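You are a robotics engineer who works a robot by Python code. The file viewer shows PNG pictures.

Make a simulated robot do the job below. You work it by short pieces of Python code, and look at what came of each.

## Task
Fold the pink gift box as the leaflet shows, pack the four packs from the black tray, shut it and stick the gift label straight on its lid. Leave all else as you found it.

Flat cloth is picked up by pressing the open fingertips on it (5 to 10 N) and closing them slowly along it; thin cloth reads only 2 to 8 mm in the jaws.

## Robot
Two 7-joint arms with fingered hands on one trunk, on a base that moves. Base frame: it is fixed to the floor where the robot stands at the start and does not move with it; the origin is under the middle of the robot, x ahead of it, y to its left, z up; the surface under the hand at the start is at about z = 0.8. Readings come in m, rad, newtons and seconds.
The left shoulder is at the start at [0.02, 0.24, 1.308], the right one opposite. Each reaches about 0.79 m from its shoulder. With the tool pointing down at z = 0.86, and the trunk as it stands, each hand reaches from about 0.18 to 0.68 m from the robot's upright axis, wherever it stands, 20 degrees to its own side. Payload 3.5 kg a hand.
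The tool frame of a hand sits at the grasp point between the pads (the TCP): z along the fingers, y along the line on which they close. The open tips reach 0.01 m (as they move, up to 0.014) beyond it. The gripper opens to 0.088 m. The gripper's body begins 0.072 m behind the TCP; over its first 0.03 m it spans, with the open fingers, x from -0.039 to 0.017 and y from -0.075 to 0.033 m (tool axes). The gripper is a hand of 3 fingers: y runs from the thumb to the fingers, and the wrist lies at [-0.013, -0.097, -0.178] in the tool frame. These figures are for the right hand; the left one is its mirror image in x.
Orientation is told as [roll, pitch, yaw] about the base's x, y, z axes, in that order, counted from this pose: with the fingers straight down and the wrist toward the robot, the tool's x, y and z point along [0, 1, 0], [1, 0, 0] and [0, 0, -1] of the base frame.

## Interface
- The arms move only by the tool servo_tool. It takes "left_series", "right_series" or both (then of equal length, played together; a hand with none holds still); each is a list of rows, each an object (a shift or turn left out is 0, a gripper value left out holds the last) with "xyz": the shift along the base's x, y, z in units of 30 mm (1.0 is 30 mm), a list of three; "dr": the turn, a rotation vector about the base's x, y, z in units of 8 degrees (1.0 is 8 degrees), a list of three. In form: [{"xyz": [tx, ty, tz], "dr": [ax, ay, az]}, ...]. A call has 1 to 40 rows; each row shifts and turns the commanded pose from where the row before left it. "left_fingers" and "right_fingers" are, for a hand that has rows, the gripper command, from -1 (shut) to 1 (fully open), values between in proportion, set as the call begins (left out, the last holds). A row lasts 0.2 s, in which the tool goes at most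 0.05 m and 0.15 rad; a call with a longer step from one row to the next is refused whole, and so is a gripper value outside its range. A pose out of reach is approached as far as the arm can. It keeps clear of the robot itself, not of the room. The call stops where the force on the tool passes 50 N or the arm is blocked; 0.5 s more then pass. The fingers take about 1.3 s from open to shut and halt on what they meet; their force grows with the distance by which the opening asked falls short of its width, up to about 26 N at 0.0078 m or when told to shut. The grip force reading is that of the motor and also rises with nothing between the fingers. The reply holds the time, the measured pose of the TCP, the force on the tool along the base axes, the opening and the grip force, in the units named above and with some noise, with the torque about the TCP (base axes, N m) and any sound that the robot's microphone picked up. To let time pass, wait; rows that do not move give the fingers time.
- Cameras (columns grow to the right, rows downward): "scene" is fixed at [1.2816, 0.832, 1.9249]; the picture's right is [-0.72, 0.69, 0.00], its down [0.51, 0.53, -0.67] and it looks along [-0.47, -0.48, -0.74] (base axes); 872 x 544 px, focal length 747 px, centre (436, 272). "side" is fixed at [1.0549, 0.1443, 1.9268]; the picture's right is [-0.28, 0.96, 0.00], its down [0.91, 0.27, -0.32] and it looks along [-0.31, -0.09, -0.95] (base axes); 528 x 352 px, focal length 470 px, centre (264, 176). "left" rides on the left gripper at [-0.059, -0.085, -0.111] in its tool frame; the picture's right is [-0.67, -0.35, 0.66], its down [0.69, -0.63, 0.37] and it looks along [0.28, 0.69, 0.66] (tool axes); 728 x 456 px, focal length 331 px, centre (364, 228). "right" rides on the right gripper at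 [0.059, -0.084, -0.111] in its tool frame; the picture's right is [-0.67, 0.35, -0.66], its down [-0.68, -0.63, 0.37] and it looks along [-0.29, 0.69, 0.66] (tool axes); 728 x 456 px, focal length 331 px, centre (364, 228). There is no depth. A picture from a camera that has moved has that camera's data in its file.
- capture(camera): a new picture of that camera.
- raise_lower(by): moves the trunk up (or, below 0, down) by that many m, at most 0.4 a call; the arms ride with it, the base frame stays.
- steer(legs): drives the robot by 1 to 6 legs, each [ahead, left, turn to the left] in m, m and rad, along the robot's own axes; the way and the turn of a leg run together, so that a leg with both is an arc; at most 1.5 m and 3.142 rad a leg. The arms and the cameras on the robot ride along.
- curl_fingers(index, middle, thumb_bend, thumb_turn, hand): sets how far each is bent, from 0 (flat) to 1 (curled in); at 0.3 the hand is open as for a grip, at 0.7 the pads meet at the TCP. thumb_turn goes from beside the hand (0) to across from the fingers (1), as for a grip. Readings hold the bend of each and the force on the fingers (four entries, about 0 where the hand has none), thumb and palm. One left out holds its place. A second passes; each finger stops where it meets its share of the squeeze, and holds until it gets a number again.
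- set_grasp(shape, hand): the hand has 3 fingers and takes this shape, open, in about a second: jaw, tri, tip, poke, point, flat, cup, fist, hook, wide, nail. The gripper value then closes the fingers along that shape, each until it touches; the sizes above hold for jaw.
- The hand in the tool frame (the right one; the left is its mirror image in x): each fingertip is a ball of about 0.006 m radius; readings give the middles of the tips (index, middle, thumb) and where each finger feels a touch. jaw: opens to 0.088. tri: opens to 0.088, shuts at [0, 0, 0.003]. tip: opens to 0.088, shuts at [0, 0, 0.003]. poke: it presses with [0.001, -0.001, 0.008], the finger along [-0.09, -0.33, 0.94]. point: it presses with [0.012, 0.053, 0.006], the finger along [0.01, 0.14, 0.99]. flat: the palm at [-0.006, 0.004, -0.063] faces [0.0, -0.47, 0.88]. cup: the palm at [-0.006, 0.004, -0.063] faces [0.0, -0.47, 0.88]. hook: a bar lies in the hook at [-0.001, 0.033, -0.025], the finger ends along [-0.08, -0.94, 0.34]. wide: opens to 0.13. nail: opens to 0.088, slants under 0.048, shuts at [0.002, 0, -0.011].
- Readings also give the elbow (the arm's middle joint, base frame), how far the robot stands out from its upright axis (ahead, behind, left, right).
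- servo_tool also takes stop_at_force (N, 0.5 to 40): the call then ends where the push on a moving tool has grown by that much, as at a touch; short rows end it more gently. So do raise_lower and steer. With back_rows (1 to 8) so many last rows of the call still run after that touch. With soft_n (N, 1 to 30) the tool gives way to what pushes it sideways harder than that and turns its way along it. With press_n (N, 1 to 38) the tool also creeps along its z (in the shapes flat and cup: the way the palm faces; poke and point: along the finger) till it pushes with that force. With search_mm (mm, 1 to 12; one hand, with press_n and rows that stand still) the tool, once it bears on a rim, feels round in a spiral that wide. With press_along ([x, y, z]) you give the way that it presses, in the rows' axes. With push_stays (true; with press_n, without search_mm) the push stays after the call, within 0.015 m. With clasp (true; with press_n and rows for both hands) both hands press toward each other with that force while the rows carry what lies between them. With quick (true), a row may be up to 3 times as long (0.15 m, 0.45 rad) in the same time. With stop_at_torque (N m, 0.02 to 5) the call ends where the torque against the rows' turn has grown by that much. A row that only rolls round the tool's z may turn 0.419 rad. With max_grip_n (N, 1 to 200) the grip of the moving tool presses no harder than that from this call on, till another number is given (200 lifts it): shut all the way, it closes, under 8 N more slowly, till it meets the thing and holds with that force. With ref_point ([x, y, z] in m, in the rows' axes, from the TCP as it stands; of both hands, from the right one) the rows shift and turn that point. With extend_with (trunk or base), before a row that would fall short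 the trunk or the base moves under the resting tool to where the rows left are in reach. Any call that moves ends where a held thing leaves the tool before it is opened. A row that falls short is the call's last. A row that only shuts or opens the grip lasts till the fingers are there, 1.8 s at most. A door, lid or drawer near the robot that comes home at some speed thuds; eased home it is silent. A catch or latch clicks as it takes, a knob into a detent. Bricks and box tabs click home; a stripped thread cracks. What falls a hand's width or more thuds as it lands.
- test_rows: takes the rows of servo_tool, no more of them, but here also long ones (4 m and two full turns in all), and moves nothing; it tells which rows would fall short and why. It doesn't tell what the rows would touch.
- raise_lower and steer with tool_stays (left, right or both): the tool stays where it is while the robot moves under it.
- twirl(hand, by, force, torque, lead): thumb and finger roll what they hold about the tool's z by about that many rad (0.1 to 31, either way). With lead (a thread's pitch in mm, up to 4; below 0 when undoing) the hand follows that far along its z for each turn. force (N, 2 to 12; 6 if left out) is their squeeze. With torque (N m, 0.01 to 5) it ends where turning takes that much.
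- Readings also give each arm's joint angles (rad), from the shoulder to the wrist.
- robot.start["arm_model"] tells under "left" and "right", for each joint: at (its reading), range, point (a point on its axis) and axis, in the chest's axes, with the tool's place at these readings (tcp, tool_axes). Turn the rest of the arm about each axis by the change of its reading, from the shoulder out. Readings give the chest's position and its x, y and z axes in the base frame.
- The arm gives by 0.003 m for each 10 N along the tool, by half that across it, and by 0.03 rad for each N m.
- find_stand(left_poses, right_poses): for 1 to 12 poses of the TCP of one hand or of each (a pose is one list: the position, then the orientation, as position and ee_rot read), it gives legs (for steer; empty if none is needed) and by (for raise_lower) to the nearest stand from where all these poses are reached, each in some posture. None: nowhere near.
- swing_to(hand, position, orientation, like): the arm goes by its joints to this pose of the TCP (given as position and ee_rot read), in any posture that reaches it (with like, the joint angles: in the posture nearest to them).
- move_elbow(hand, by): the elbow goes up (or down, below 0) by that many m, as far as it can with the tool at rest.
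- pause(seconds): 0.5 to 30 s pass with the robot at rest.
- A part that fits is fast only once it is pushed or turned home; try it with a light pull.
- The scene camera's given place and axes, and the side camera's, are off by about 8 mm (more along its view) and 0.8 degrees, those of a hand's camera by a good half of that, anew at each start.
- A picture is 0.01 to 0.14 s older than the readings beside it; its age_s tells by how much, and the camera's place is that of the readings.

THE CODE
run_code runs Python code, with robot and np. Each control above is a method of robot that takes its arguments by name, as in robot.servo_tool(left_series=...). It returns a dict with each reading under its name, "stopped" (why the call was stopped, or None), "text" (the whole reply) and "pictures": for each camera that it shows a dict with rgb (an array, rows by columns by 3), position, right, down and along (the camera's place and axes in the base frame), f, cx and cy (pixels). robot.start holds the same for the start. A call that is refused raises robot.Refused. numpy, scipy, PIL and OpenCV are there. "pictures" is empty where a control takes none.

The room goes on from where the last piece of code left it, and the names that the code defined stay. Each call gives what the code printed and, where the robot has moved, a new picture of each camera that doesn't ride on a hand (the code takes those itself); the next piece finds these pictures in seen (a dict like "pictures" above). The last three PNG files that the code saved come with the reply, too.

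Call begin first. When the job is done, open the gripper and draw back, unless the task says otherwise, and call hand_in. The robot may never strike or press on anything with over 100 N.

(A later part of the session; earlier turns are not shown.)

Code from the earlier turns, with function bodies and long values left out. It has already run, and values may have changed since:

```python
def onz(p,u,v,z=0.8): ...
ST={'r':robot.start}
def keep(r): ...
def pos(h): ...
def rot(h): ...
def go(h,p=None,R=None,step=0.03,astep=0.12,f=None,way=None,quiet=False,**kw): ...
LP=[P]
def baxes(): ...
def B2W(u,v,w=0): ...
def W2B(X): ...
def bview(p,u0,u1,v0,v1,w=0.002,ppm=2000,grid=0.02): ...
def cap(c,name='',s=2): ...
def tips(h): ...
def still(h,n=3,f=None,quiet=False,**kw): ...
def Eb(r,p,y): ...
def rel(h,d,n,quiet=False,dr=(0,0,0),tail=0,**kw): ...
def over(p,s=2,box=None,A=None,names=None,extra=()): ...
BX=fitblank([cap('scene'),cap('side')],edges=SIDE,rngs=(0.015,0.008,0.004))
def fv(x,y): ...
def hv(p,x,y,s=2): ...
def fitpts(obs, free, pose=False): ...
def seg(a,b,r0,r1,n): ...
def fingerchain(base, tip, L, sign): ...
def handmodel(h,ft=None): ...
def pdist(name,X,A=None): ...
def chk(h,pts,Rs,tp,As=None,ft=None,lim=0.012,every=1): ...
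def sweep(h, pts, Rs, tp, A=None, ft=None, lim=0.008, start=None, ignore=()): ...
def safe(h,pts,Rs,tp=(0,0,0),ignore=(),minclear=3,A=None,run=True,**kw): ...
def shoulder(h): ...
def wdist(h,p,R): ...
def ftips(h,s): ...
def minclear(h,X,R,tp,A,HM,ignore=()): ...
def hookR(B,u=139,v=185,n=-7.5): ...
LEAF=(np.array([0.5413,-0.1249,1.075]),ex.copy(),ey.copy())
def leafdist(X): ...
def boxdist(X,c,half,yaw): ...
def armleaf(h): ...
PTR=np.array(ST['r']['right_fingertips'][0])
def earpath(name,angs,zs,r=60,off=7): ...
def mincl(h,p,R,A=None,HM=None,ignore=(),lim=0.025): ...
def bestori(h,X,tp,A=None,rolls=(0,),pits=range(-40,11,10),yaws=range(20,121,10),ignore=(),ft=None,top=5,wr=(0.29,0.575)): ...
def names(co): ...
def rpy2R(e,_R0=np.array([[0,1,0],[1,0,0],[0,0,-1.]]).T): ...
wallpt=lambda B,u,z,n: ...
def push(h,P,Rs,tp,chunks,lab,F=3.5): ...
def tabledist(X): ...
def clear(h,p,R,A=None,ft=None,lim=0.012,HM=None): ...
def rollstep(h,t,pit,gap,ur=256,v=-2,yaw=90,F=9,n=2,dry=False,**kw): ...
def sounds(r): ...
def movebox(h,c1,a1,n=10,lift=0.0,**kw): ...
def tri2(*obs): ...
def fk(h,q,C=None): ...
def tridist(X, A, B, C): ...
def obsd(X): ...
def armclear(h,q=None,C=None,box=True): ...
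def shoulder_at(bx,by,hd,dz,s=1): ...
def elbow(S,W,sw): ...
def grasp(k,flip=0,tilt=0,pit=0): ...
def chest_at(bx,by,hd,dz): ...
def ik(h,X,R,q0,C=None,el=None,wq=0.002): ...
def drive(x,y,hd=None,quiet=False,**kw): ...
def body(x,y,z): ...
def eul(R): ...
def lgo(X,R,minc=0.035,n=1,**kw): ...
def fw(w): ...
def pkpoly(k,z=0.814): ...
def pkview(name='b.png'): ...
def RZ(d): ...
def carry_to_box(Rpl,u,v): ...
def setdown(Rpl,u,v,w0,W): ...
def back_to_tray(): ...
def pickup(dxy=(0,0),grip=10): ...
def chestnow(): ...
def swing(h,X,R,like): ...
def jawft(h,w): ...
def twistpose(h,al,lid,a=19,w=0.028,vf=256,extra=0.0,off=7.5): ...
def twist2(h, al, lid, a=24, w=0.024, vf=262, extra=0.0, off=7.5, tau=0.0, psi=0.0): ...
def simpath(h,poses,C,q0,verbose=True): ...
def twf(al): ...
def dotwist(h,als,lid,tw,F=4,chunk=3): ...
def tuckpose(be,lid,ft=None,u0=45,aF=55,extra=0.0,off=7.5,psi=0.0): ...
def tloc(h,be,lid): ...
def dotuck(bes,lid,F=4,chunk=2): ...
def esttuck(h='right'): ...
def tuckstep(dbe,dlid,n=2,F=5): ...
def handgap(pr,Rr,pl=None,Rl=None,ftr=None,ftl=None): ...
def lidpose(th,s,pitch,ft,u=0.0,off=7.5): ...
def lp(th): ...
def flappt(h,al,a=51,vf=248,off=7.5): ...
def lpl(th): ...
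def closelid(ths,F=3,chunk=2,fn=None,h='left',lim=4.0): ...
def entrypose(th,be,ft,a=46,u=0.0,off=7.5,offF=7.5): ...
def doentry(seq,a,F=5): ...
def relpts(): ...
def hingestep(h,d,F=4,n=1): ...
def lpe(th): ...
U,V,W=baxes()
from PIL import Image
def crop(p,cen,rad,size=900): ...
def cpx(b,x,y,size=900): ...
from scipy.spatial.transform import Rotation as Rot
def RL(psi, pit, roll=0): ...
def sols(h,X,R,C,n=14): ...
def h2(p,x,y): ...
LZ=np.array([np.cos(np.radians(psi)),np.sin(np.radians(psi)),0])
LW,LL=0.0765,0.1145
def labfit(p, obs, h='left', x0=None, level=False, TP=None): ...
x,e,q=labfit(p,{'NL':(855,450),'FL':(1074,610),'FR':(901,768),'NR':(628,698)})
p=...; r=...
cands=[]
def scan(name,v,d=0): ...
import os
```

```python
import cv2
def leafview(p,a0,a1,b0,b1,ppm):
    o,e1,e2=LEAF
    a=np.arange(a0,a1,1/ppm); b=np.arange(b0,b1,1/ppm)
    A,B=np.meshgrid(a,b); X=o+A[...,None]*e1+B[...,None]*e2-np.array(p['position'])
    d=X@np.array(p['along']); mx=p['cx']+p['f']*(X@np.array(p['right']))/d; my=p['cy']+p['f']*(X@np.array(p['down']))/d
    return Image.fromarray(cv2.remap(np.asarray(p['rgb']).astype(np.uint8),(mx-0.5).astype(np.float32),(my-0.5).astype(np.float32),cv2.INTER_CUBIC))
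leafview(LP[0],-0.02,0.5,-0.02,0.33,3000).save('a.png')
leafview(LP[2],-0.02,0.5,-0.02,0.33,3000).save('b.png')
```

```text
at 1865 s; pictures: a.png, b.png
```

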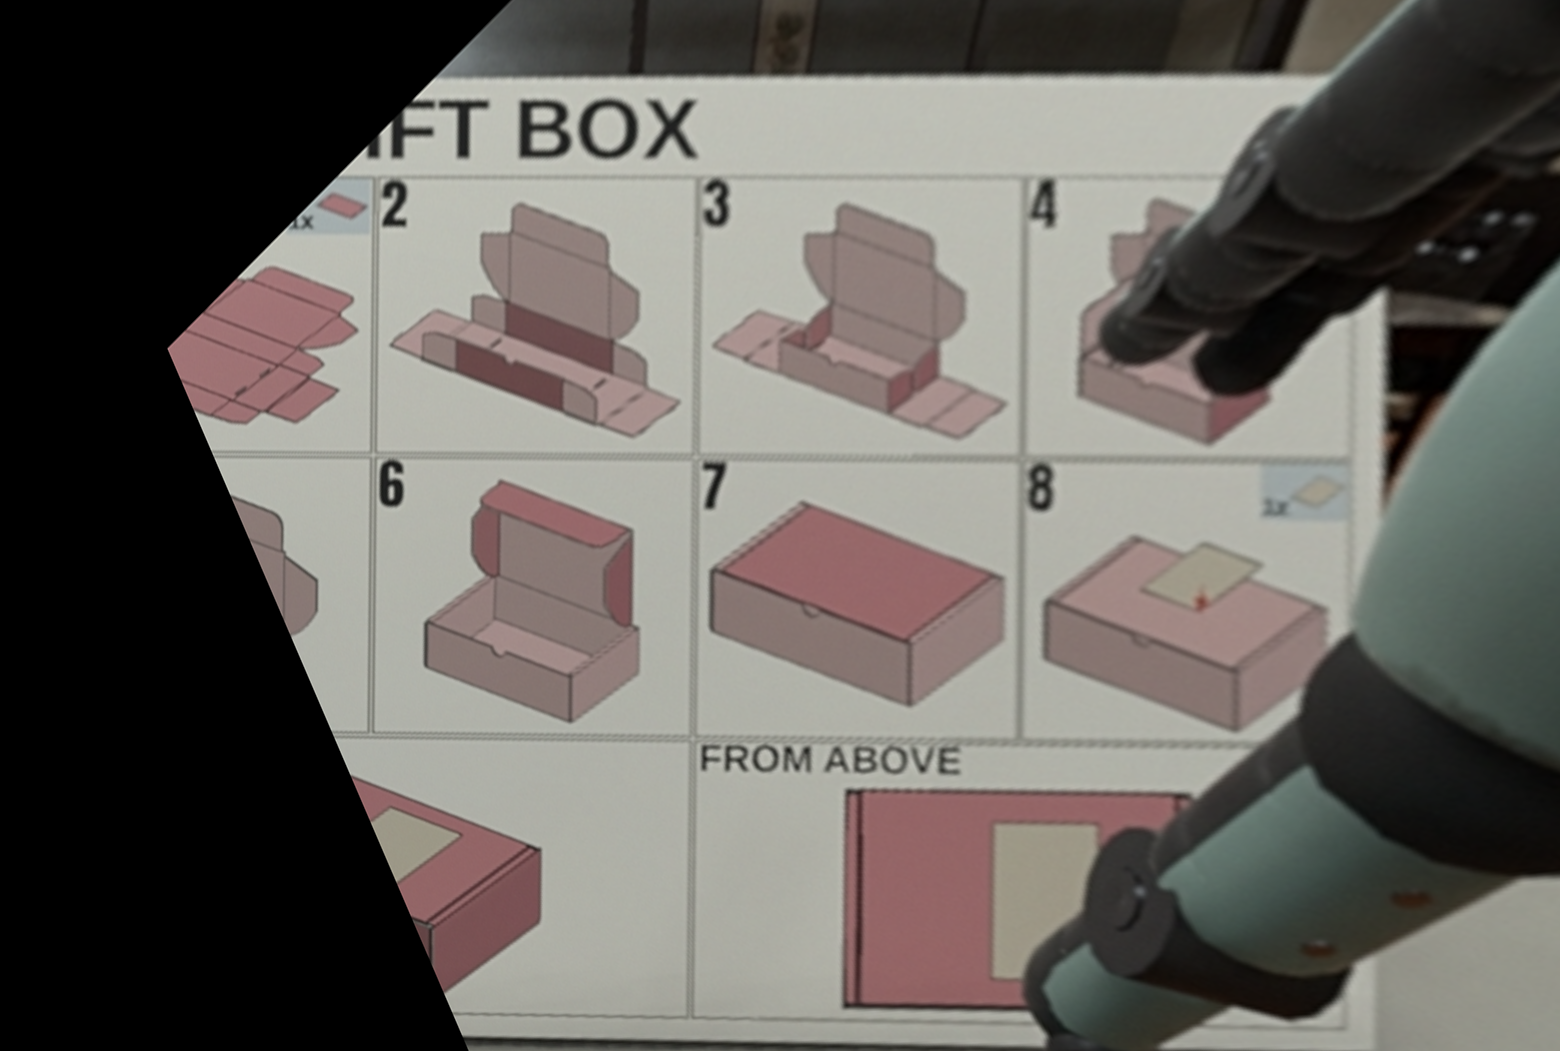

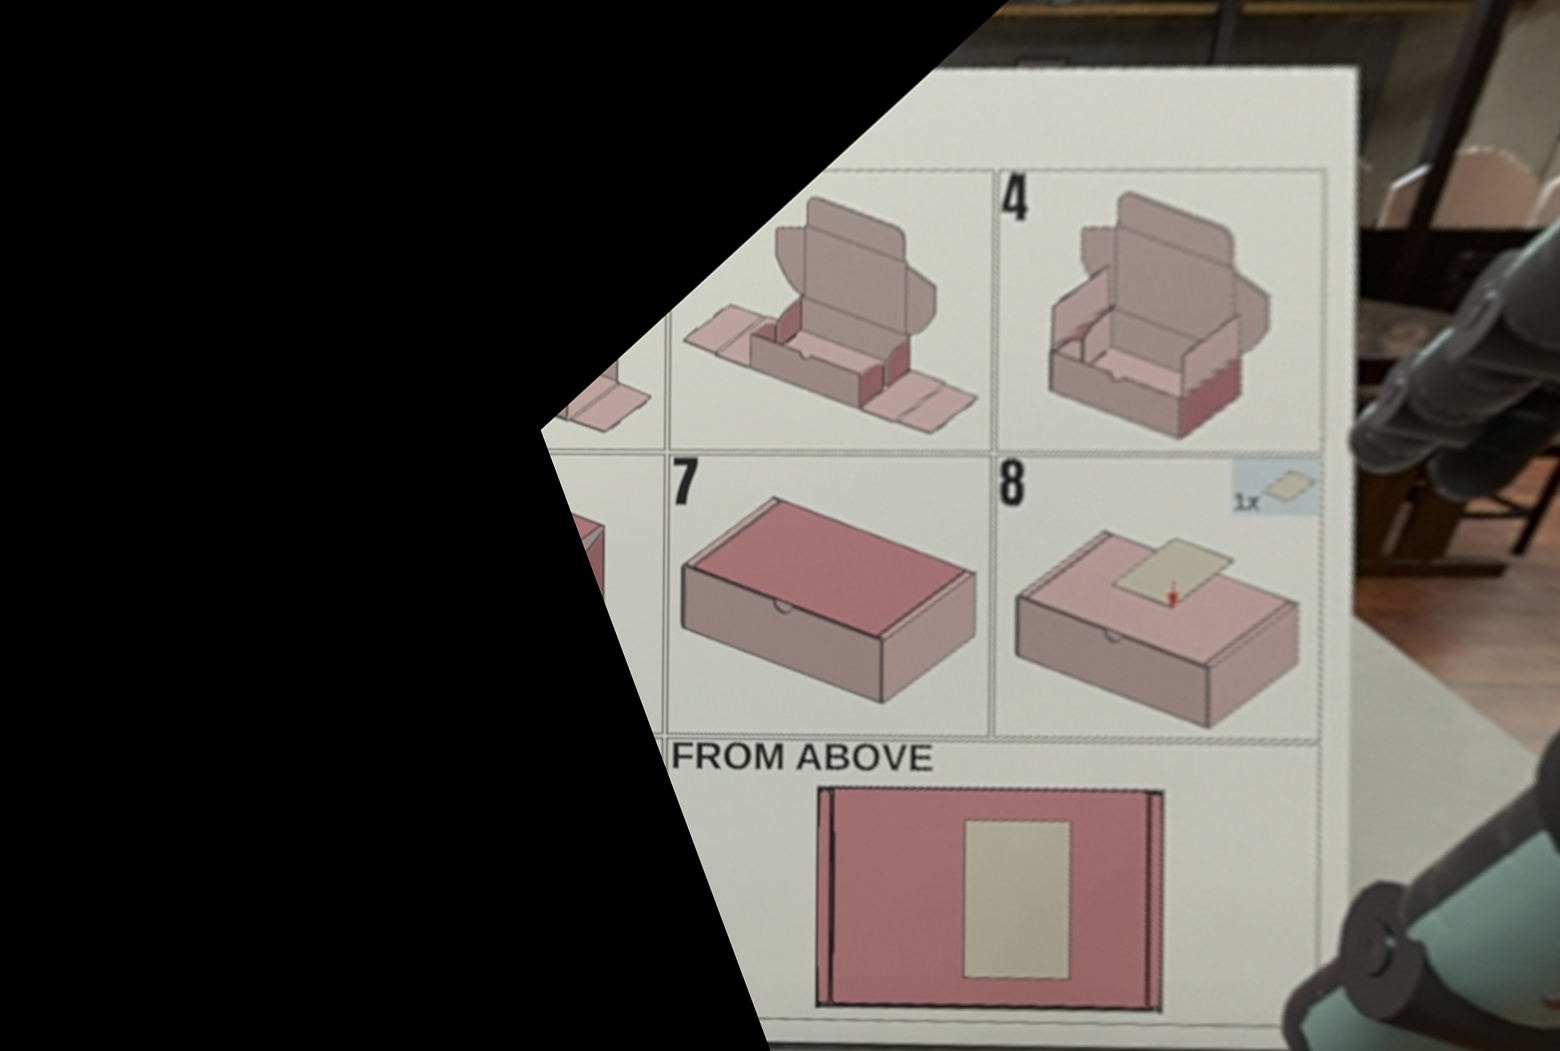

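```python
go('left',np.array([0.60,0.02,1.0]),RL(-5,8),step=0.015,astep=0.05)
print(ST['r']['left_joint angles'],ST['r']['left_elbow'])
drive(-0.05,0.30,0.0)
r=ST['r']; print(pos('left'),pos('right'),r['left_finger forces'])
p=cap('left'); over(p).save('a.png')
```

```text
left p [0.5997 0.0186 0.9977] e [ -0.5  82.  174.7] F [0.4, 0.7, 0.1] w 0.0001 ff [4.4, 3.7, 0.1, 0.0, 8.1, 0.1]
  >> left_touch: [[-0.006, 0.0005, 0.0027], [0.0085, -0.002, 0.0027], [-0.0004, -0.001, 0.0034]]
  >> stops so far: 1, the hardest at 52 N
t 1867.3 stopped None
[0.894, 0.782, -1.154, 1.962, 0.777, -1.538, -1.358] [0.3304, 0.289, 1.1442]
base [-0.0506, 0.2908, -0.003] stopped None stands out [0.538, 0.254, 0.462, 0.586] []
[0.475  0.418  0.9982] [0.2799 0.0593 1.0224] [4.4, 3.8, 0.1, 0.1, 8.1, 0.0]
at 1870 s; pictures: scene, side, a.png
```

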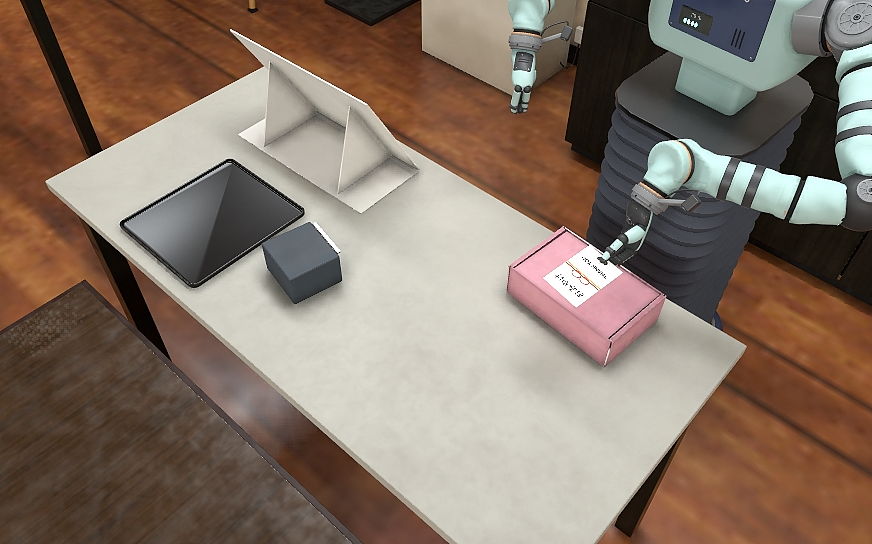

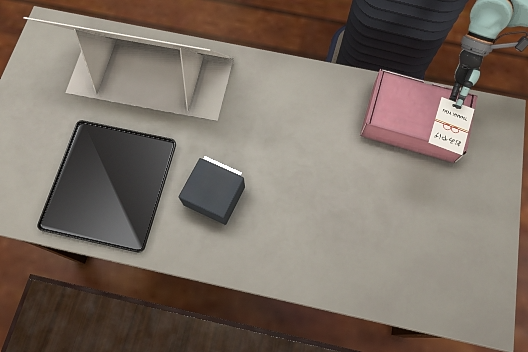

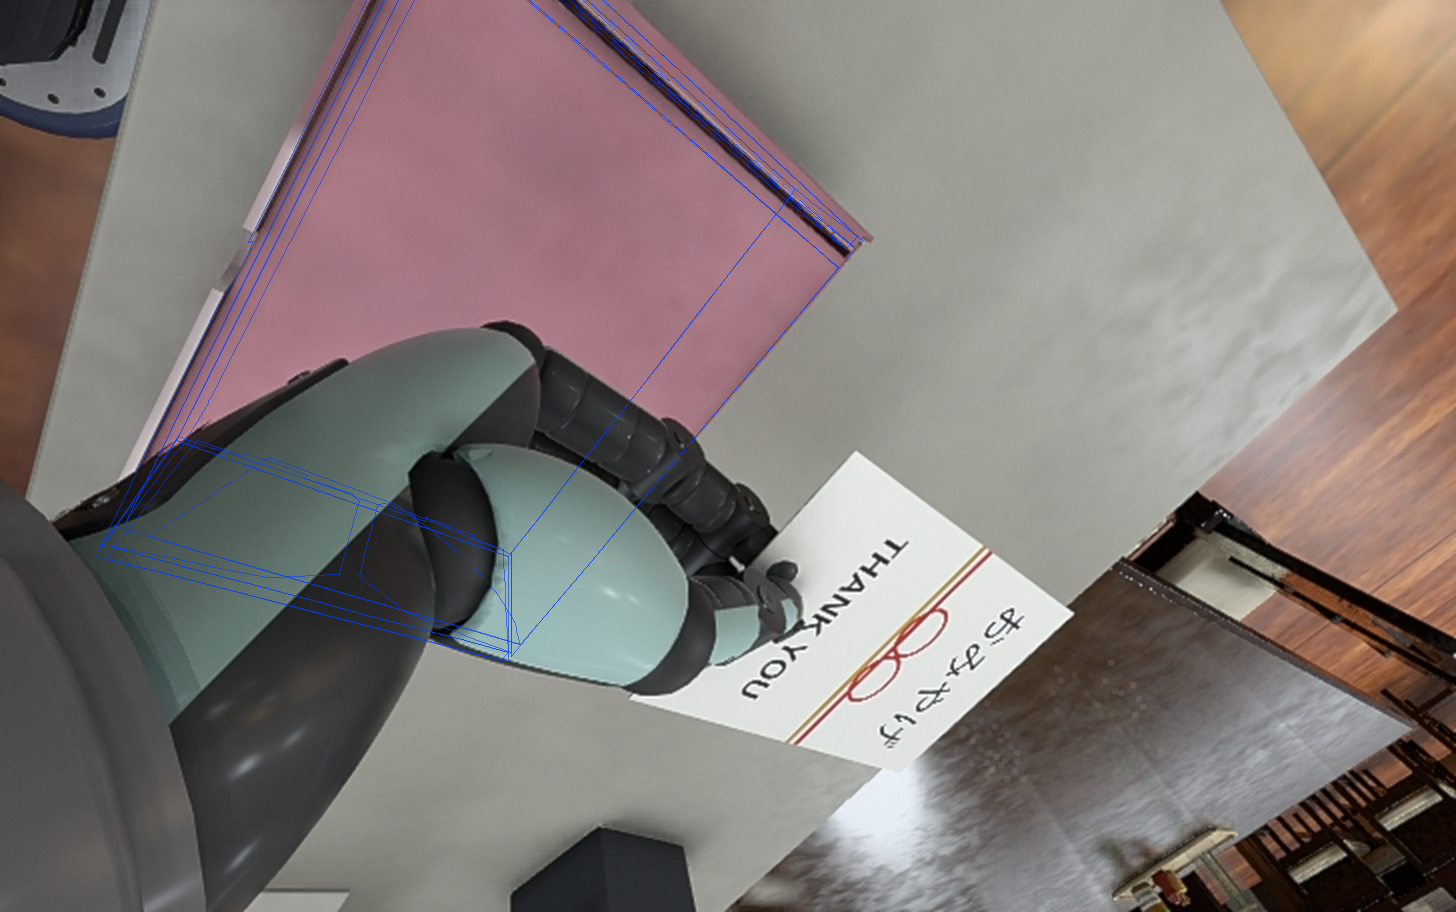

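```python
xl,e,q=labfit(p,{'NL':(856,451),'FL':(1074,614),'FR':(901,773),'NR':(630,699)}); print(xl[:3]*1000,np.degrees(xl[3:]),e)
def labpose(xl,tilt,h,du=0.020,vfar=0.0568,dyaw=0.0):
    U,V,W=baxes(); ps=np.degrees(np.arctan2(V[1],V[0]))+dyaw
    Rl=RL(ps,tilt); far=B2W(du,vfar,0.0755+h); org=far-Rl[:,2]*LL
    Rt=Rl@Rot.from_rotvec(xl[3:]).as_matrix().T
    return org-Rt@xl[:3],Rt
Xp,Rp=labpose(xl,15,0.0)
print(Xp,W2B(Xp)); print(clear('left',Xp,Rp,ft=jawft('left',0.0),lim=0.03))
print(clear('left',Xp,Rp,ft=jawft('left',0.015),lim=0.03))
Xh,Rh=labpose(xl,15,0.025)
print(simpath('left',[(Xh,Rh),(Xp,Rp),(Xp-V*0.04,Rp)],chestnow(),ST['r']['left_joint angles']))
```

```text
[-0.3642  0.5394 -6.6112] [ 6.5144 -0.3904 -5.2874] 0.2854418538368009
[0.3856 0.35   0.9032] [ 0.0204 -0.0475  0.1032]
['index-F:11', 'middle-F:10', 'index-lid:13', 'middle-lid:12', 'thumb-lid:29', 'index-tuck:13', 'middle-tuck:12']
['index-F:5', 'middle-F:3', 'index-lid:7', 'middle-lid:5', 'index-tuck:7', 'middle-tuck:6']
     [ 0.84  0.5  -1.25  1.92  0.99 -1.95 -1.11] 0.0 [0.21 0.62 1.09] (0.123, 'box')
     [ 0.82  0.48 -1.29  1.86  0.91 -1.86 -1.14] 0.0 [0.21 0.61 1.08] (0.1, 'box')
     [ 0.75  0.49 -1.31  1.97  0.9  -1.99 -1.03] 0.0 [0.19 0.62 1.07] (0.122, 'box')
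[(array([ 0.8405,  0.4959, -1.2499,  1.9164,  0.9865, -1.9527, -1.109 ]), np.float64(4.0058420278364467e-05), array([0.2099, 0.6151, 1.0909]), (0.123, 'box')), (array([ 0.8205,  0.4839, -1.2902,  1.8565,  0.9076, -1.8645, -1.1376]), np.float64(8.099956863651508e-06), array([0.205 , 0.6131, 1.0843]), (0.1, 'box')), (array([ 0.7545,  0.4857, -1.3145,  1.9734,  0.9025, -1.9932, -1.0326]), np.float64(1.0911000704574375e-05), array([0.1895, 0.6182, 1.0698]), (0.122, 'box'))]
at 1870 s; pictures: none, as the robot has not moved
```

```python
go('left',Xh+W*0.04,Rh,step=0.015,astep=0.05)
go('left',Xh,Rh,step=0.01)
still('left',2)
ph=cap('left','a.png'); TPh=(pos('left'),rot('left'))
over(ph).save('b.png')
```

```text
left p [0.3853 0.35   0.9664] e [-13.1  67.7 164.8] F [0.7, 0.2, -0.5] w 0.0001 ff [4.4, 3.9, 0.0, 0.1, 8.3, 0.1]
  >> left_touch: [[-0.0048, 0.0015, 0.0031], [0.008, -0.0006, 0.0031], [-0.0002, -0.0002, 0.0031]]
  >> stops so far: 1, the hardest at 52 N
t 1872.4 stopped None
left p [0.3856 0.349  0.9298] e [-13.1  67.7 164.8] F [1.2, -0.4, 0.5] w 0.0001 ff [4.7, 3.9, 0.0, 0.0, 8.5, 0.1]
  >> left_touch: [[-0.0057, 0.0013, 0.0022], [0.0082, -0.0011, 0.0029], [0.0003, -0.0002, 0.0032]]
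  >> stops so far: 1, the hardest at 52 N
t 1873.7 stopped None
left p [0.3854 0.3489 0.9299] e [-13.1  67.7 164.9] F [0.2, 0.2, 0.4] w 0.0001 ff [4.7, 3.9, 0.0, 0.0, 8.7, 0.0]
  >> left_mean force: [0.08, -0.01, 0.09]
  >> left_touch: [[-0.0055, 0.0006, 0.0029], [0.0076, -0.0008, 0.0031], [0.0006, -0.0001, 0.0032]]
  >> right_mean force: [0.23, -0.24, -0.07]
  >> stops so far: 1, the hardest at 52 N
t 1874.1 stopped None
at 1874 s; pictures: scene, side, a.png, b.png
```

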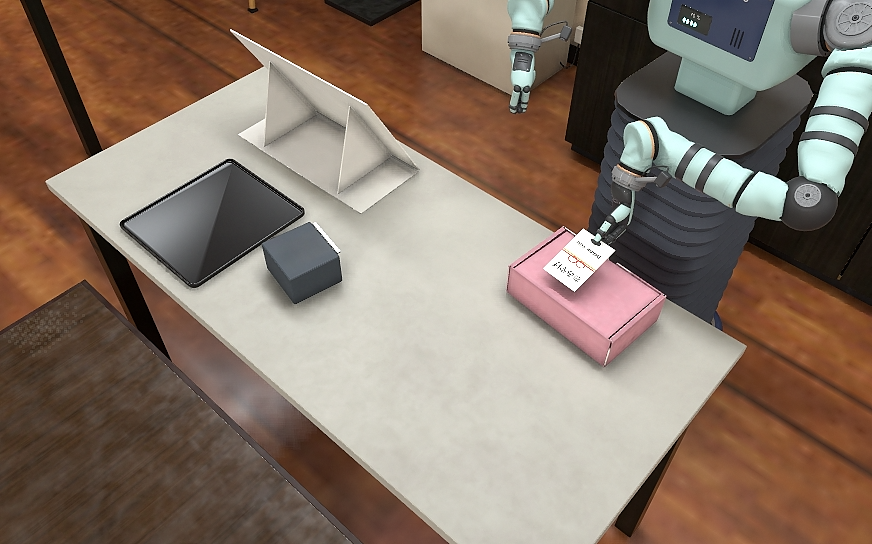

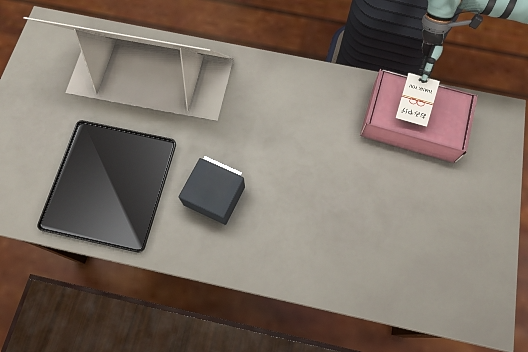

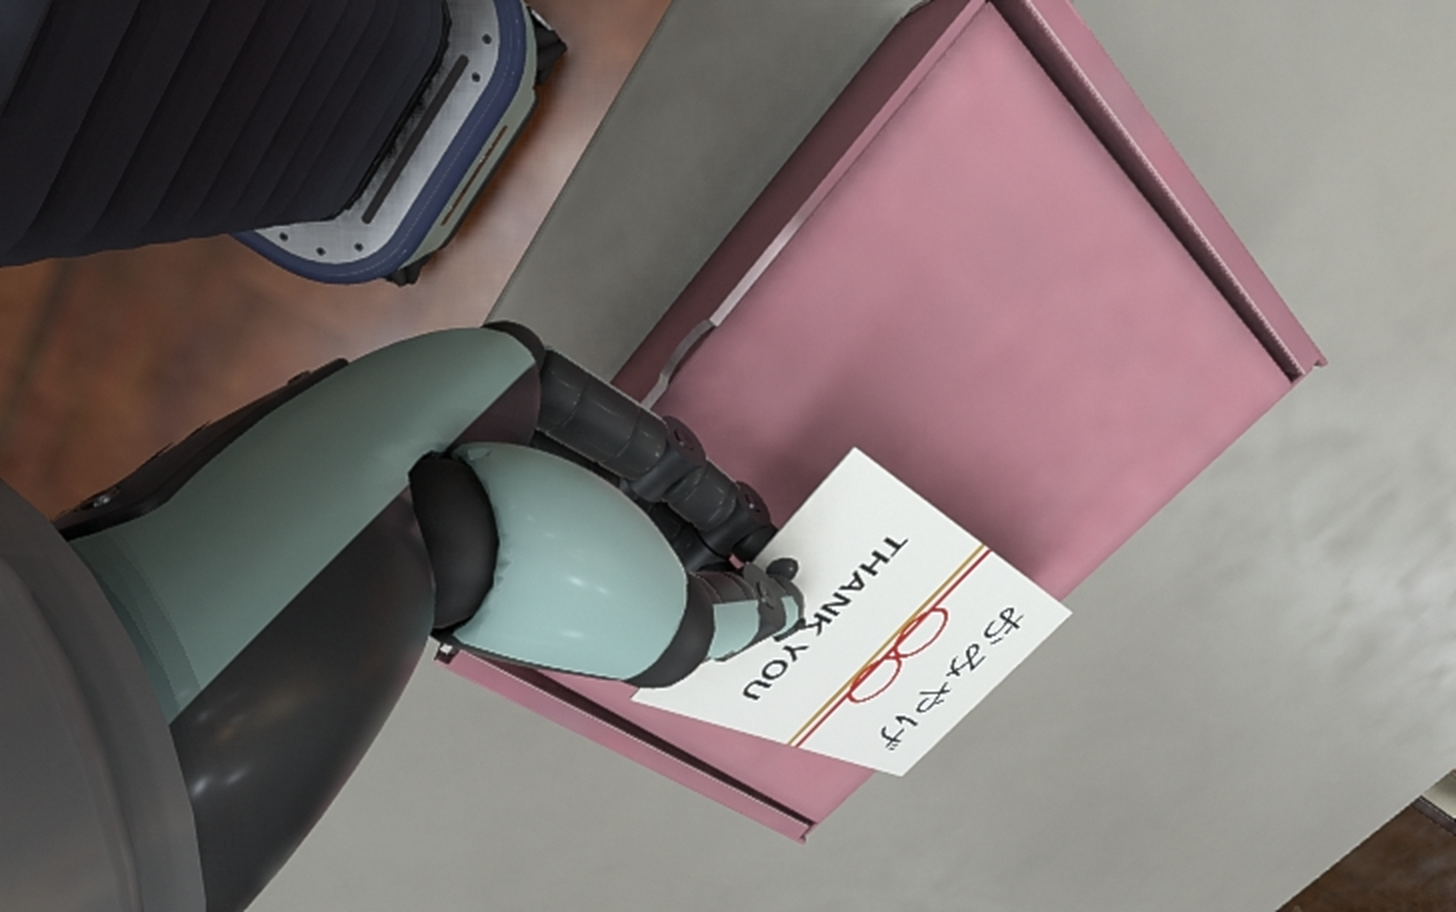

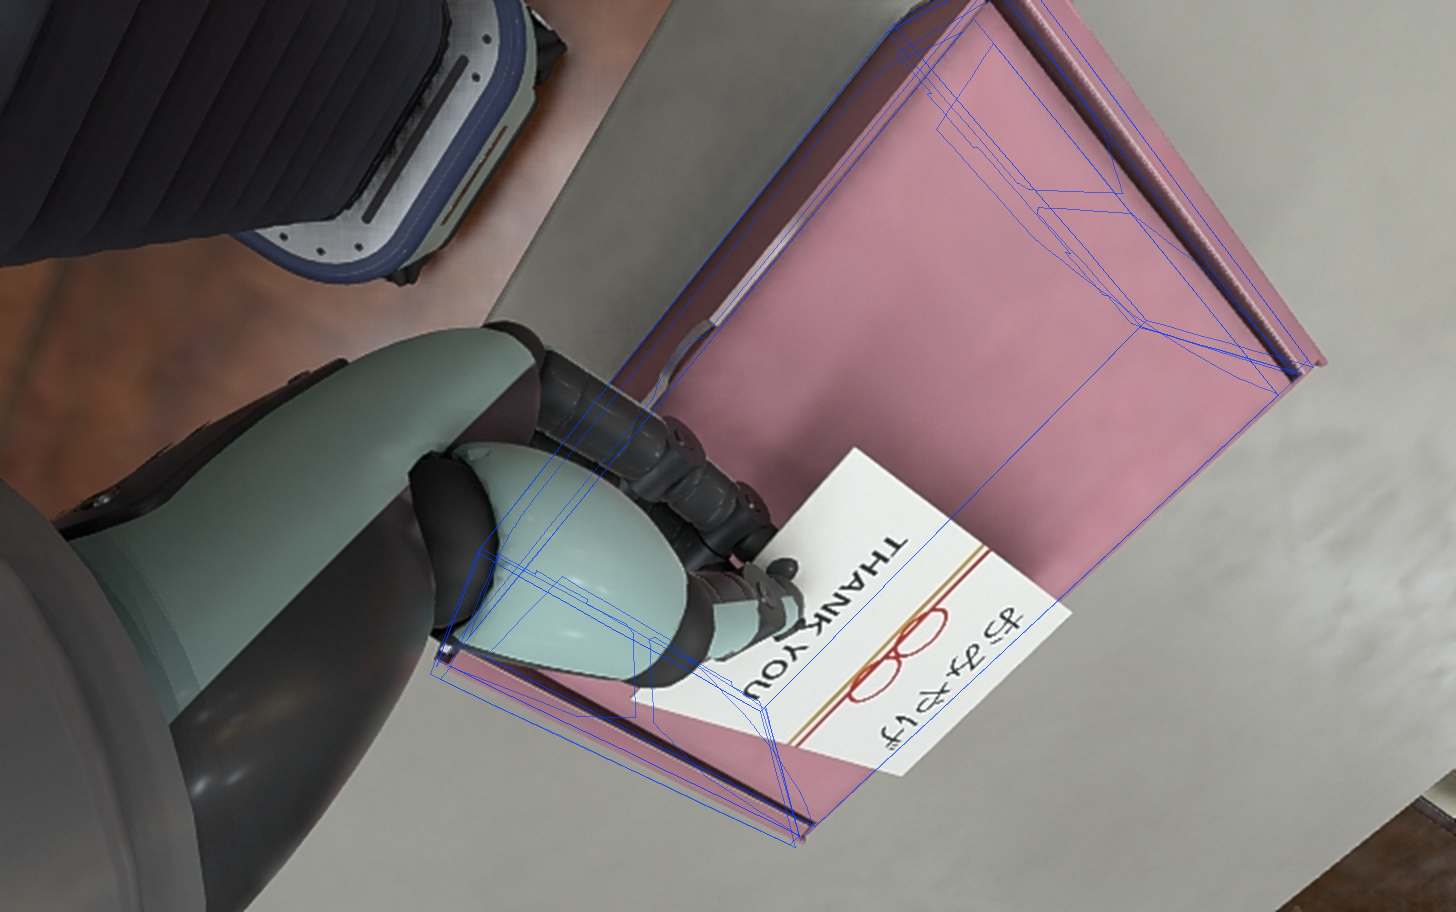

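```python
def bp(p,x,y,w=0.075): return W2B(onz(p,x/2,y/2,0.8+w))*1000
for n,o in dict(Lf=(992,6),Lb=(1294,380),Rf=(520,665),Rb=(815,822),B1=(1290,386),B2=(1063,598),B3=(872,774),B4=(820,824),F1=(716,326),F2=(984,4),oBL=(1327,363),oBR=(803,843),oFR=(435,657),n1=(710,319),n2=(643,402)).items():
    print(n,bp(ph,*o))
xl,e,q=labfit(ph,{'NL':(855,447),'FL':(1072,613),'FR':(902,776),'NR':(632,699)}); print(xl[:3]*1000,np.degrees(xl[3:]),e)
for k,v in q.items(): print(k,W2B(pos('left')+rot('left')@v)*1000)
im=bview(ph,-0.14,0.14,-0.1,0.1,w=0.075,ppm=4500)
print(type(im))
(im if hasattr(im,'save') else Image.fromarray(im)).save('a.png')
```

```text
Lf [-115.0602  -75.8904   75.    ]
Lb [-117.6838   77.4236   75.    ]
Rf [106.1496 -59.0983  75.    ]
Rb [109.3157  75.7256  75.    ]
B1 [-115.7312   78.1396   75.    ]
B2 [-18.394   78.3639  75.    ]
B3 [78.7725 77.692  75.    ]
B4 [109.1111  78.2934  75.    ]
F1 [-15.6152 -78.9313  75.    ]
F2 [-113.9792  -77.6956   75.    ]
oBL [-128.0713   81.73     75.    ]
oBR [120.5027  79.5363  75.    ]
oFR [117.3686 -81.9308  75.    ]
n1 [-16.0493 -81.385   75.    ]
n2 [ 13.0956 -81.3898  75.    ]
[-1.6729  2.5128 -4.2615] [ 6.836   0.0661 -6.5805] 0.2816265018385593
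NL [-18.5572 -52.6158 128.3905]
NR [ 57.921  -52.3236 130.1929]
FL [-18.2887  58.0626  99.0566]
FR [ 58.1895  58.3547 100.859 ]
<class 'PIL.Image.Image'>
at 1874 s; pictures: a.png
```

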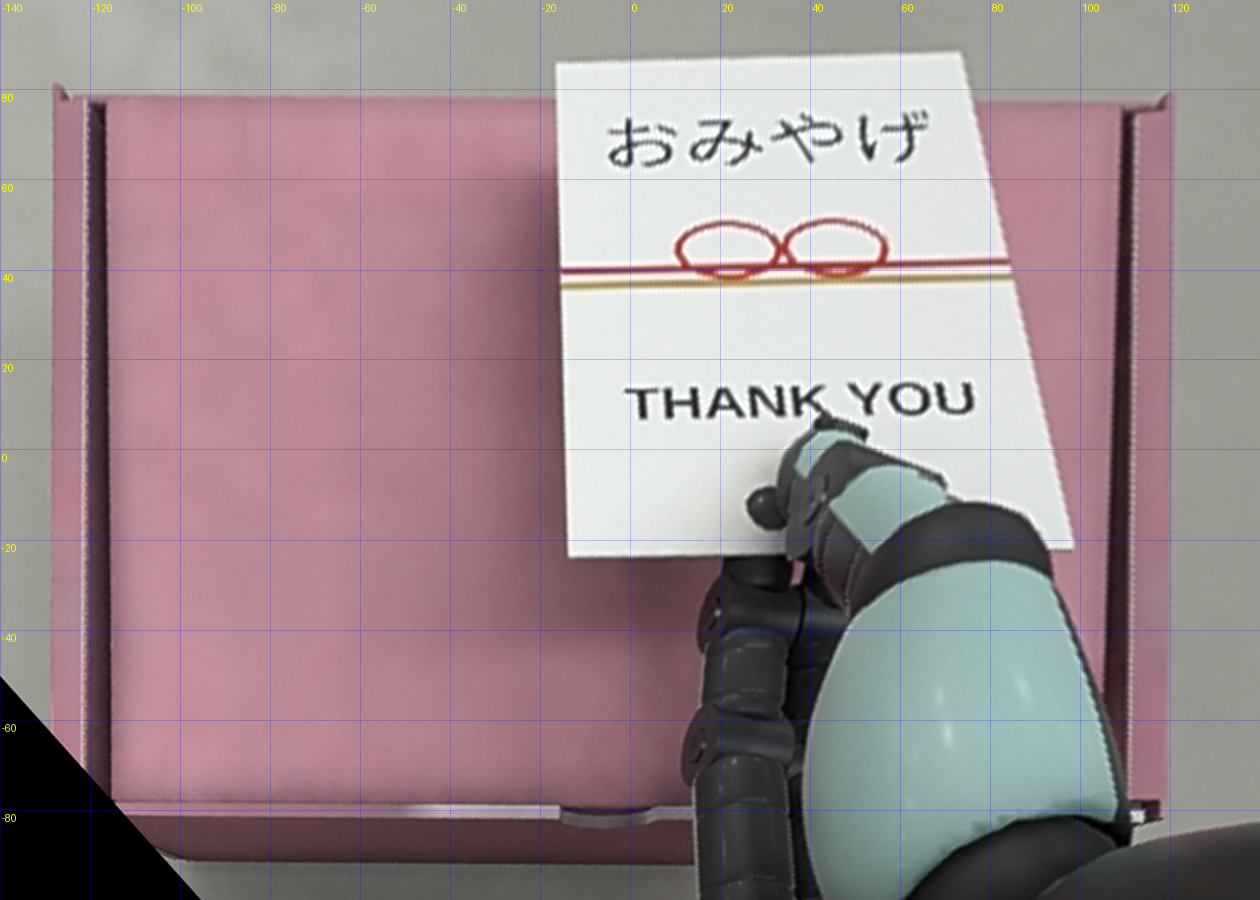

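```python
BX['c']=BX['c']+U*(-0.004)+V*(-0.001); BX['a']=BX['a']+np.radians(-0.4); U,V,W=baxes(); print(BX)
keep(robot.set_grasp(shape='point',hand='right'))
print(PTR,ST['r']['right_fingertips'])
Xh,Rh=labpose(xl,15,0.005,vfar=0.0558)
go('left',Xh,Rh,step=0.006,astep=0.03)
still('left',2)
ph=cap('left','a.png')
bview(ph,-0.14,0.14,-0.1,0.1,w=0.075,ppm=4500).save('b.png')
```

```text
{'c': array([0.4326, 0.3735, 0.8   ]), 'a': np.float64(-0.027940103380867033)}
[ 0.0117  0.0533 -0.0005] [[0.0112, 0.0548, -0.0005], [-0.0074, -0.0053, -0.0468], [0.0161, 0.0288, -0.0228]]
left p [0.3827 0.3532 0.9099] e [-16.2  67.7 160.9] F [-0.4, -0.1, -0.7] w 0.0001 ff [4.7, 3.9, 0.0, 0.0, 8.6, 0.0]
  >> left_touch: [[-0.006, 0.0007, 0.0031], [0.008, -0.0007, 0.0029], [0.0005, -0.0001, 0.0035]]
  >> stops so far: 1, the hardest at 52 N
t 1876.9 stopped None
left p [0.3827 0.3531 0.9101] e [-16.1  67.7 160.9] F [-0.5, -0.8, 0.3] w 0.0001 ff [4.7, 4.0, 0.0, 0.0, 8.6, 0.0]
  >> left_mean force: [-0.03, -0.2, 0.26]
  >> left_touch: [[-0.0063, 0.0008, 0.0029], [0.0079, -0.0017, 0.0029], [0.0, 0.0, 0.0039]]
  >> right_mean force: [0.08, 0.13, -0.18]
  >> stops so far: 1, the hardest at 52 N
t 1877.4 stopped None
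at 1877 s; pictures: scene, side, a.png, b.png
```

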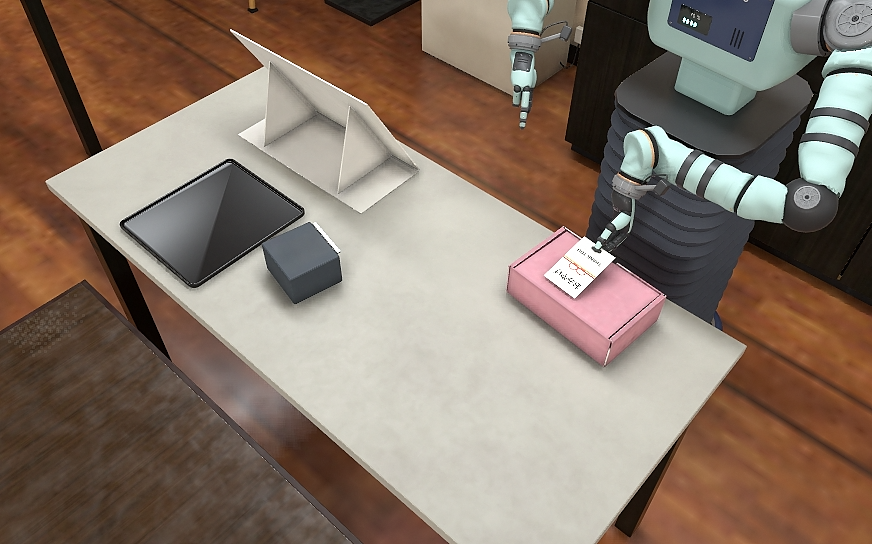

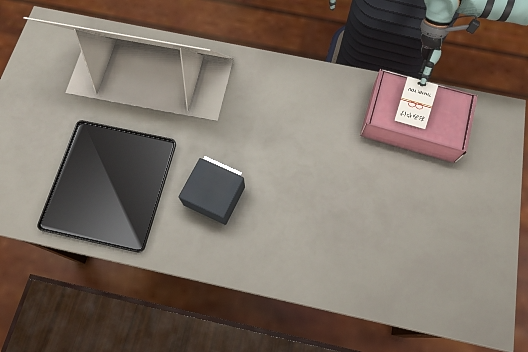

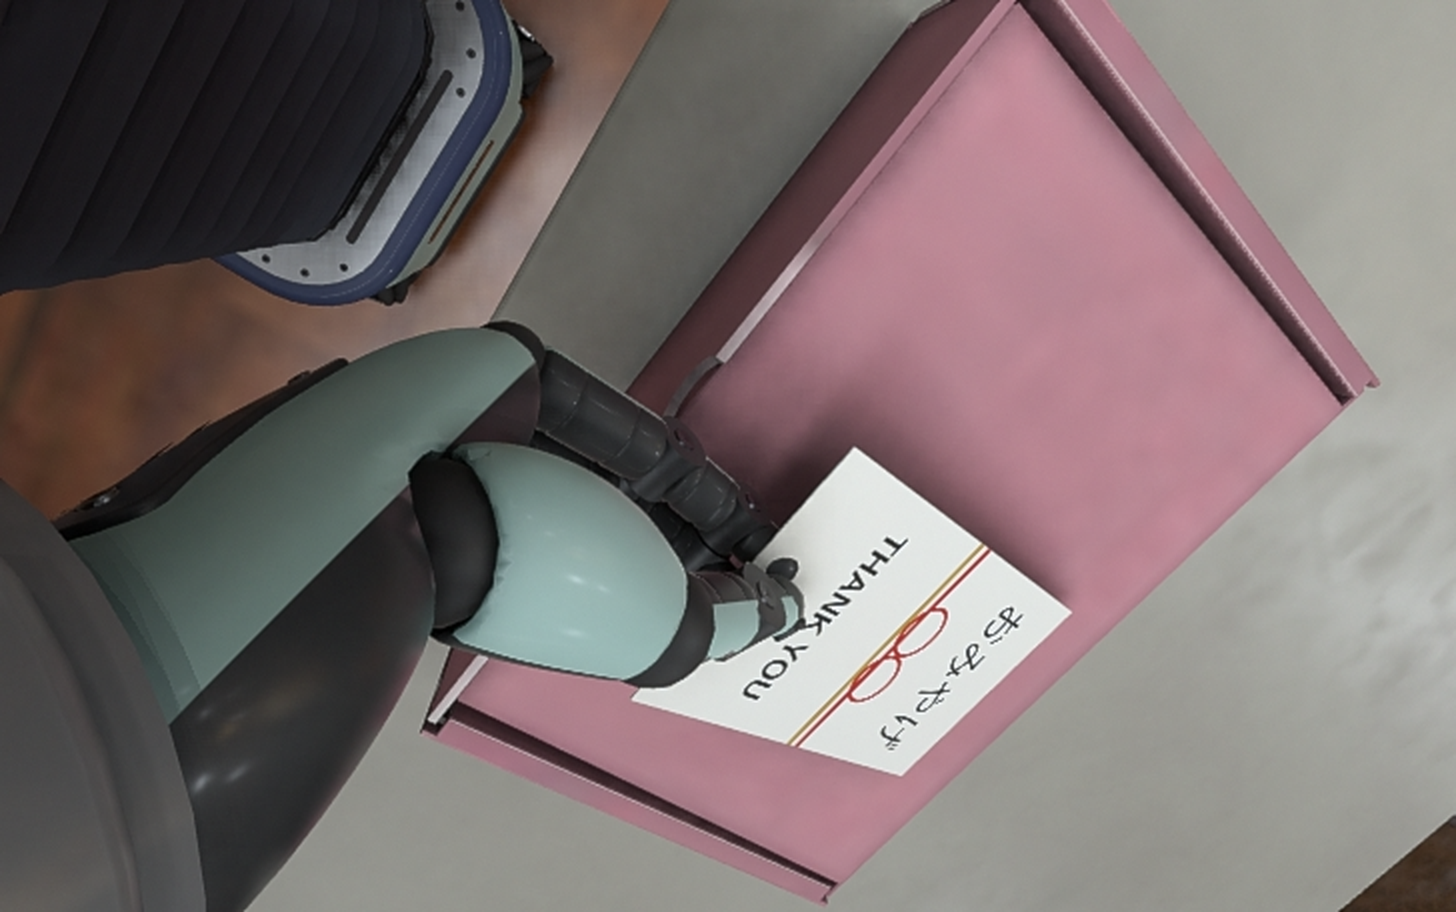

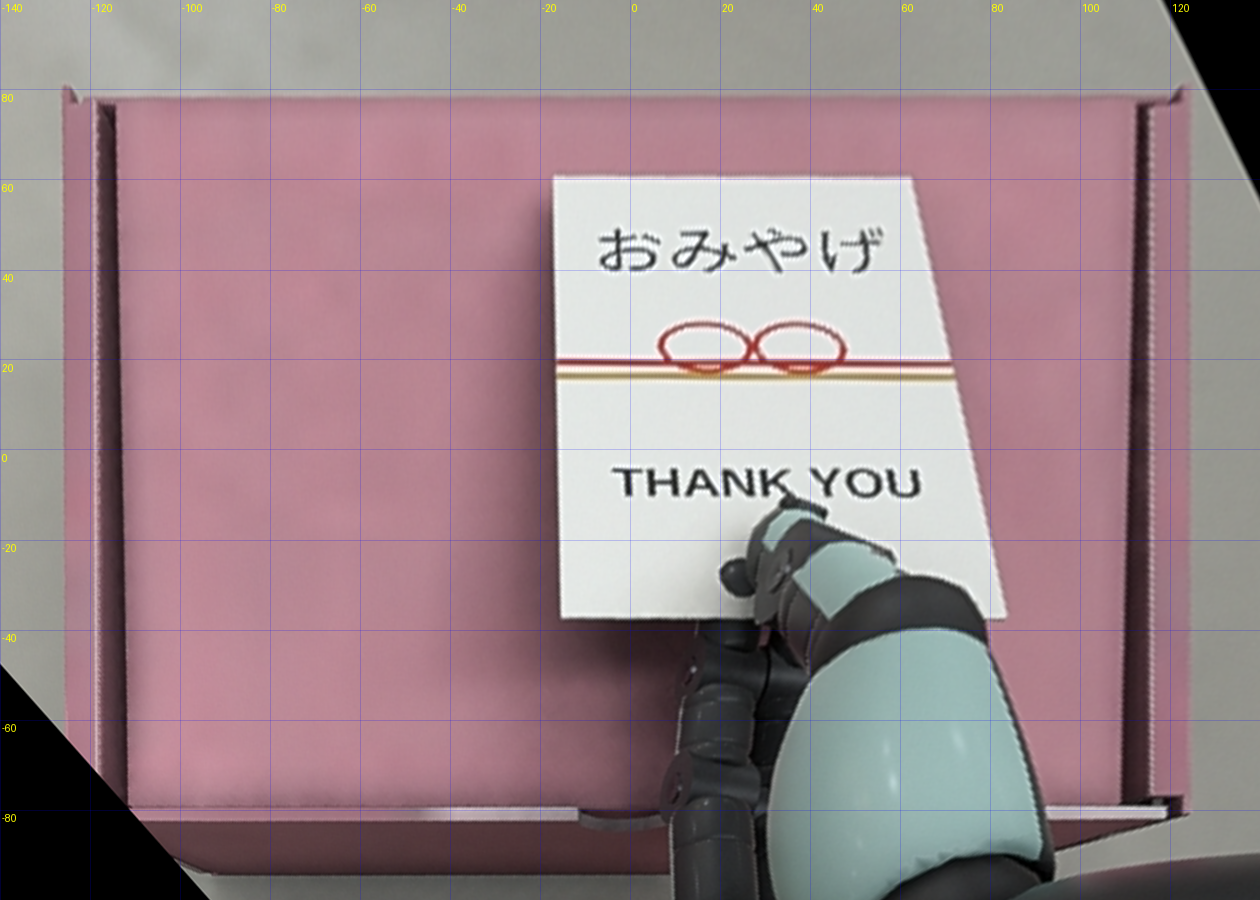

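```python
FD=np.array([0.01,0.14,0.99]); FD/=np.linalg.norm(FD)
PTR2=np.array([0.0115,0.054,-0.0005])
for yaw in (60,75,90):
    Rr=Eb(0,0,yaw); d=Rr@FD; ax=np.cross(d,[0,0,-1]); Rr=Rot.from_rotvec(ax/np.linalg.norm(ax)*np.arcsin(np.linalg.norm(ax))).as_matrix()@Rr
    tipp=B2W(0.019,0.043,0.075+0.003+0.006)
    Xr=tipp-Rr@PTR2
    print(yaw,np.degrees(eul(Rr)) if np.abs(eul(Rr)).max()<4 else eul(Rr),Xr,handgap(Xr,Rr,pos('left'),rot('left')))
    simpath('right',[(np.array([0.40,0.13,1.0]),Eb(0,0,45)),(Xr+W*0.05,Rr),(Xr,Rr)],chestnow(),ST['r']['right_joint angles'])
```

```text
60 [-0.5787  8.0487 58.3584] [0.4567 0.3017 0.8912] (0.044, 'cam/ring')
     [ 1.61  1.15 -1.94  2.01  1.1  -0.48  0.96] 0.0001 [ 0.21 -0.15  1.34] (0.213, 'leaflet')
     [ 1.48  0.49 -1.71  1.33  1.71 -0.72  0.35] 0.0001 [0.29 0.02 1.25] (0.156, 'box')
     [ 1.39  0.42 -1.72  1.21  1.66 -0.65  0.28] 0.0 [0.29 0.03 1.22] (0.106, 'box')
75 [-0.5787  8.0487 73.3584] [0.4707 0.2987 0.8912] (0.07, 'thumb/thumb')
     [ 1.61  1.15 -1.94  2.01  1.1  -0.48  0.96] 0.0001 [ 0.21 -0.15  1.34] (0.213, 'leaflet')
     [ 1.36  0.45 -1.48  1.16  1.92 -0.92 -0.16] 0.0002 [0.28 0.02 1.22] (0.156, 'box')
     [ 1.27  0.37 -1.48  1.02  1.9  -0.87 -0.27] 0.0 [0.28 0.03 1.19] (0.105, 'box')
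90 [-0.5787  8.0487 88.3584] [0.485  0.2995 0.8912] (0.076, 'thumb/thumb')
     [ 1.61  1.15 -1.94  2.01  1.1  -0.48  0.96] 0.0001 [ 0.21 -0.15  1.34] (0.213, 'leaflet')
     [ 1.3   0.34 -1.3   0.9   2.09 -1.17 -0.57] 0.0003 [0.28 0.05 1.2 ] (0.156, 'box')
     [ 1.23  0.23 -1.29  0.73  2.07 -1.13 -0.71] 0.0 [0.27 0.07 1.17] (0.106, 'box')
at 1877 s; pictures: none, as the robot has not moved
```

```python
def Rvert(yaw):
    Rr=Eb(0,0,yaw); d=Rr@FD; ax=np.cross(d,[0,0,-1]); return Rot.from_rotvec(ax/np.linalg.norm(ax)*np.arcsin(np.linalg.norm(ax))).as_matrix()@Rr
Rr=Rvert(73)
Xr=B2W(0.019,0.043,0.075+0.003+0.006)-Rr@PTR2
go('right',np.array([0.42,0.13,1.0]),Eb(0,0,48))
go('right',Xr+W*0.07+U*0.04,Rr)
go('right',Xr+W*0.022,Rr,step=0.015)
print([W2B(t)*1000 for t in tips('right')])
p=cap('left'); bview(p,-0.14,0.14,-0.1,0.1,w=0.075,ppm=4500).save('a.png')
rel('left',-W*0.005-U*0.0015,4,tail=2)
p=cap('left','c.png'); bview(p,-0.14,0.14,-0.1,0.1,w=0.075,ppm=4500).save('b.png')
```

```text
right p [0.4215 0.1327 0.9986] e [-0.1  0.1 46.4] F [0.6, -0.2, 0.3] w 0.0807 ff [0.0, 0.0, 0.0, 0.0, 0.0, 0.0]
  >> left_touch: [[-0.0061, 0.0016, 0.0031], [0.0078, -0.0006, 0.0029], [-0.0002, 0.0005, 0.0032]]
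  >> stops so far: 1, the hardest at 52 N
t 1879.7 stopped None
right p [0.4664 0.2562 0.9622] e [-0.5  7.8 71. ] F [0.8, 0.5, 0.0] w 0.0807 ff [0.0, 0.0, 0.0, 0.1, 0.0, 0.1]
  >> left_touch: [[-0.0059, 0.0008, 0.0023], [0.0082, -0.0012, 0.0032], [-0.0003, -0.0004, 0.0029]]
  >> stops so far: 1, the hardest at 52 N
t 1881.7 stopped None
right p [0.4687 0.2971 0.9136] e [-0.4  8.1 71.7] F [-0.2, 0.6, -0.8] w 0.0807 ff [0.1, 0.0, 0.0, 0.0, 0.0, 0.0]
  >> left_touch: [[-0.0062, 0.0008, 0.0032], [0.0082, -0.0008, 0.0031], [-0.0008, -0.0002, 0.0024]]
  >> stops so far: 1, the hardest at 52 N
t 1883.1 stopped None
[array([ 22.0998,  43.0805, 106.1906]), array([ 76.3891,  45.1018, 163.1046]), array([ 42.4822,  32.8291, 131.4722])]
left p [0.3834 0.3563 0.905 ] e [-15.9  67.6 161.2] F [-0.4, -0.3, -0.1] w 0.0001 ff [4.9, 4.1, 0.1, 0.0, 9.0, 0.0]
  >> left_mean force: [0.09, -0.11, -0.06]
  >> left_touch: [[-0.0063, 0.0013, 0.0037], [0.008, -0.0015, 0.0031], [0.0002, 0.0, 0.0027]]
  >> right_mean force: [-0.09, 0.17, -0.07]
  >> stops so far: 1, the hardest at 52 N
t 1884.4 stopped None
   tips [[11.9, -47.8, 99.7], [26.1, -47.7, 100.9], [17.5, -45.5, 108.5]]
at 1884 s; pictures: scene, side, a.png, c.png, b.png
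```

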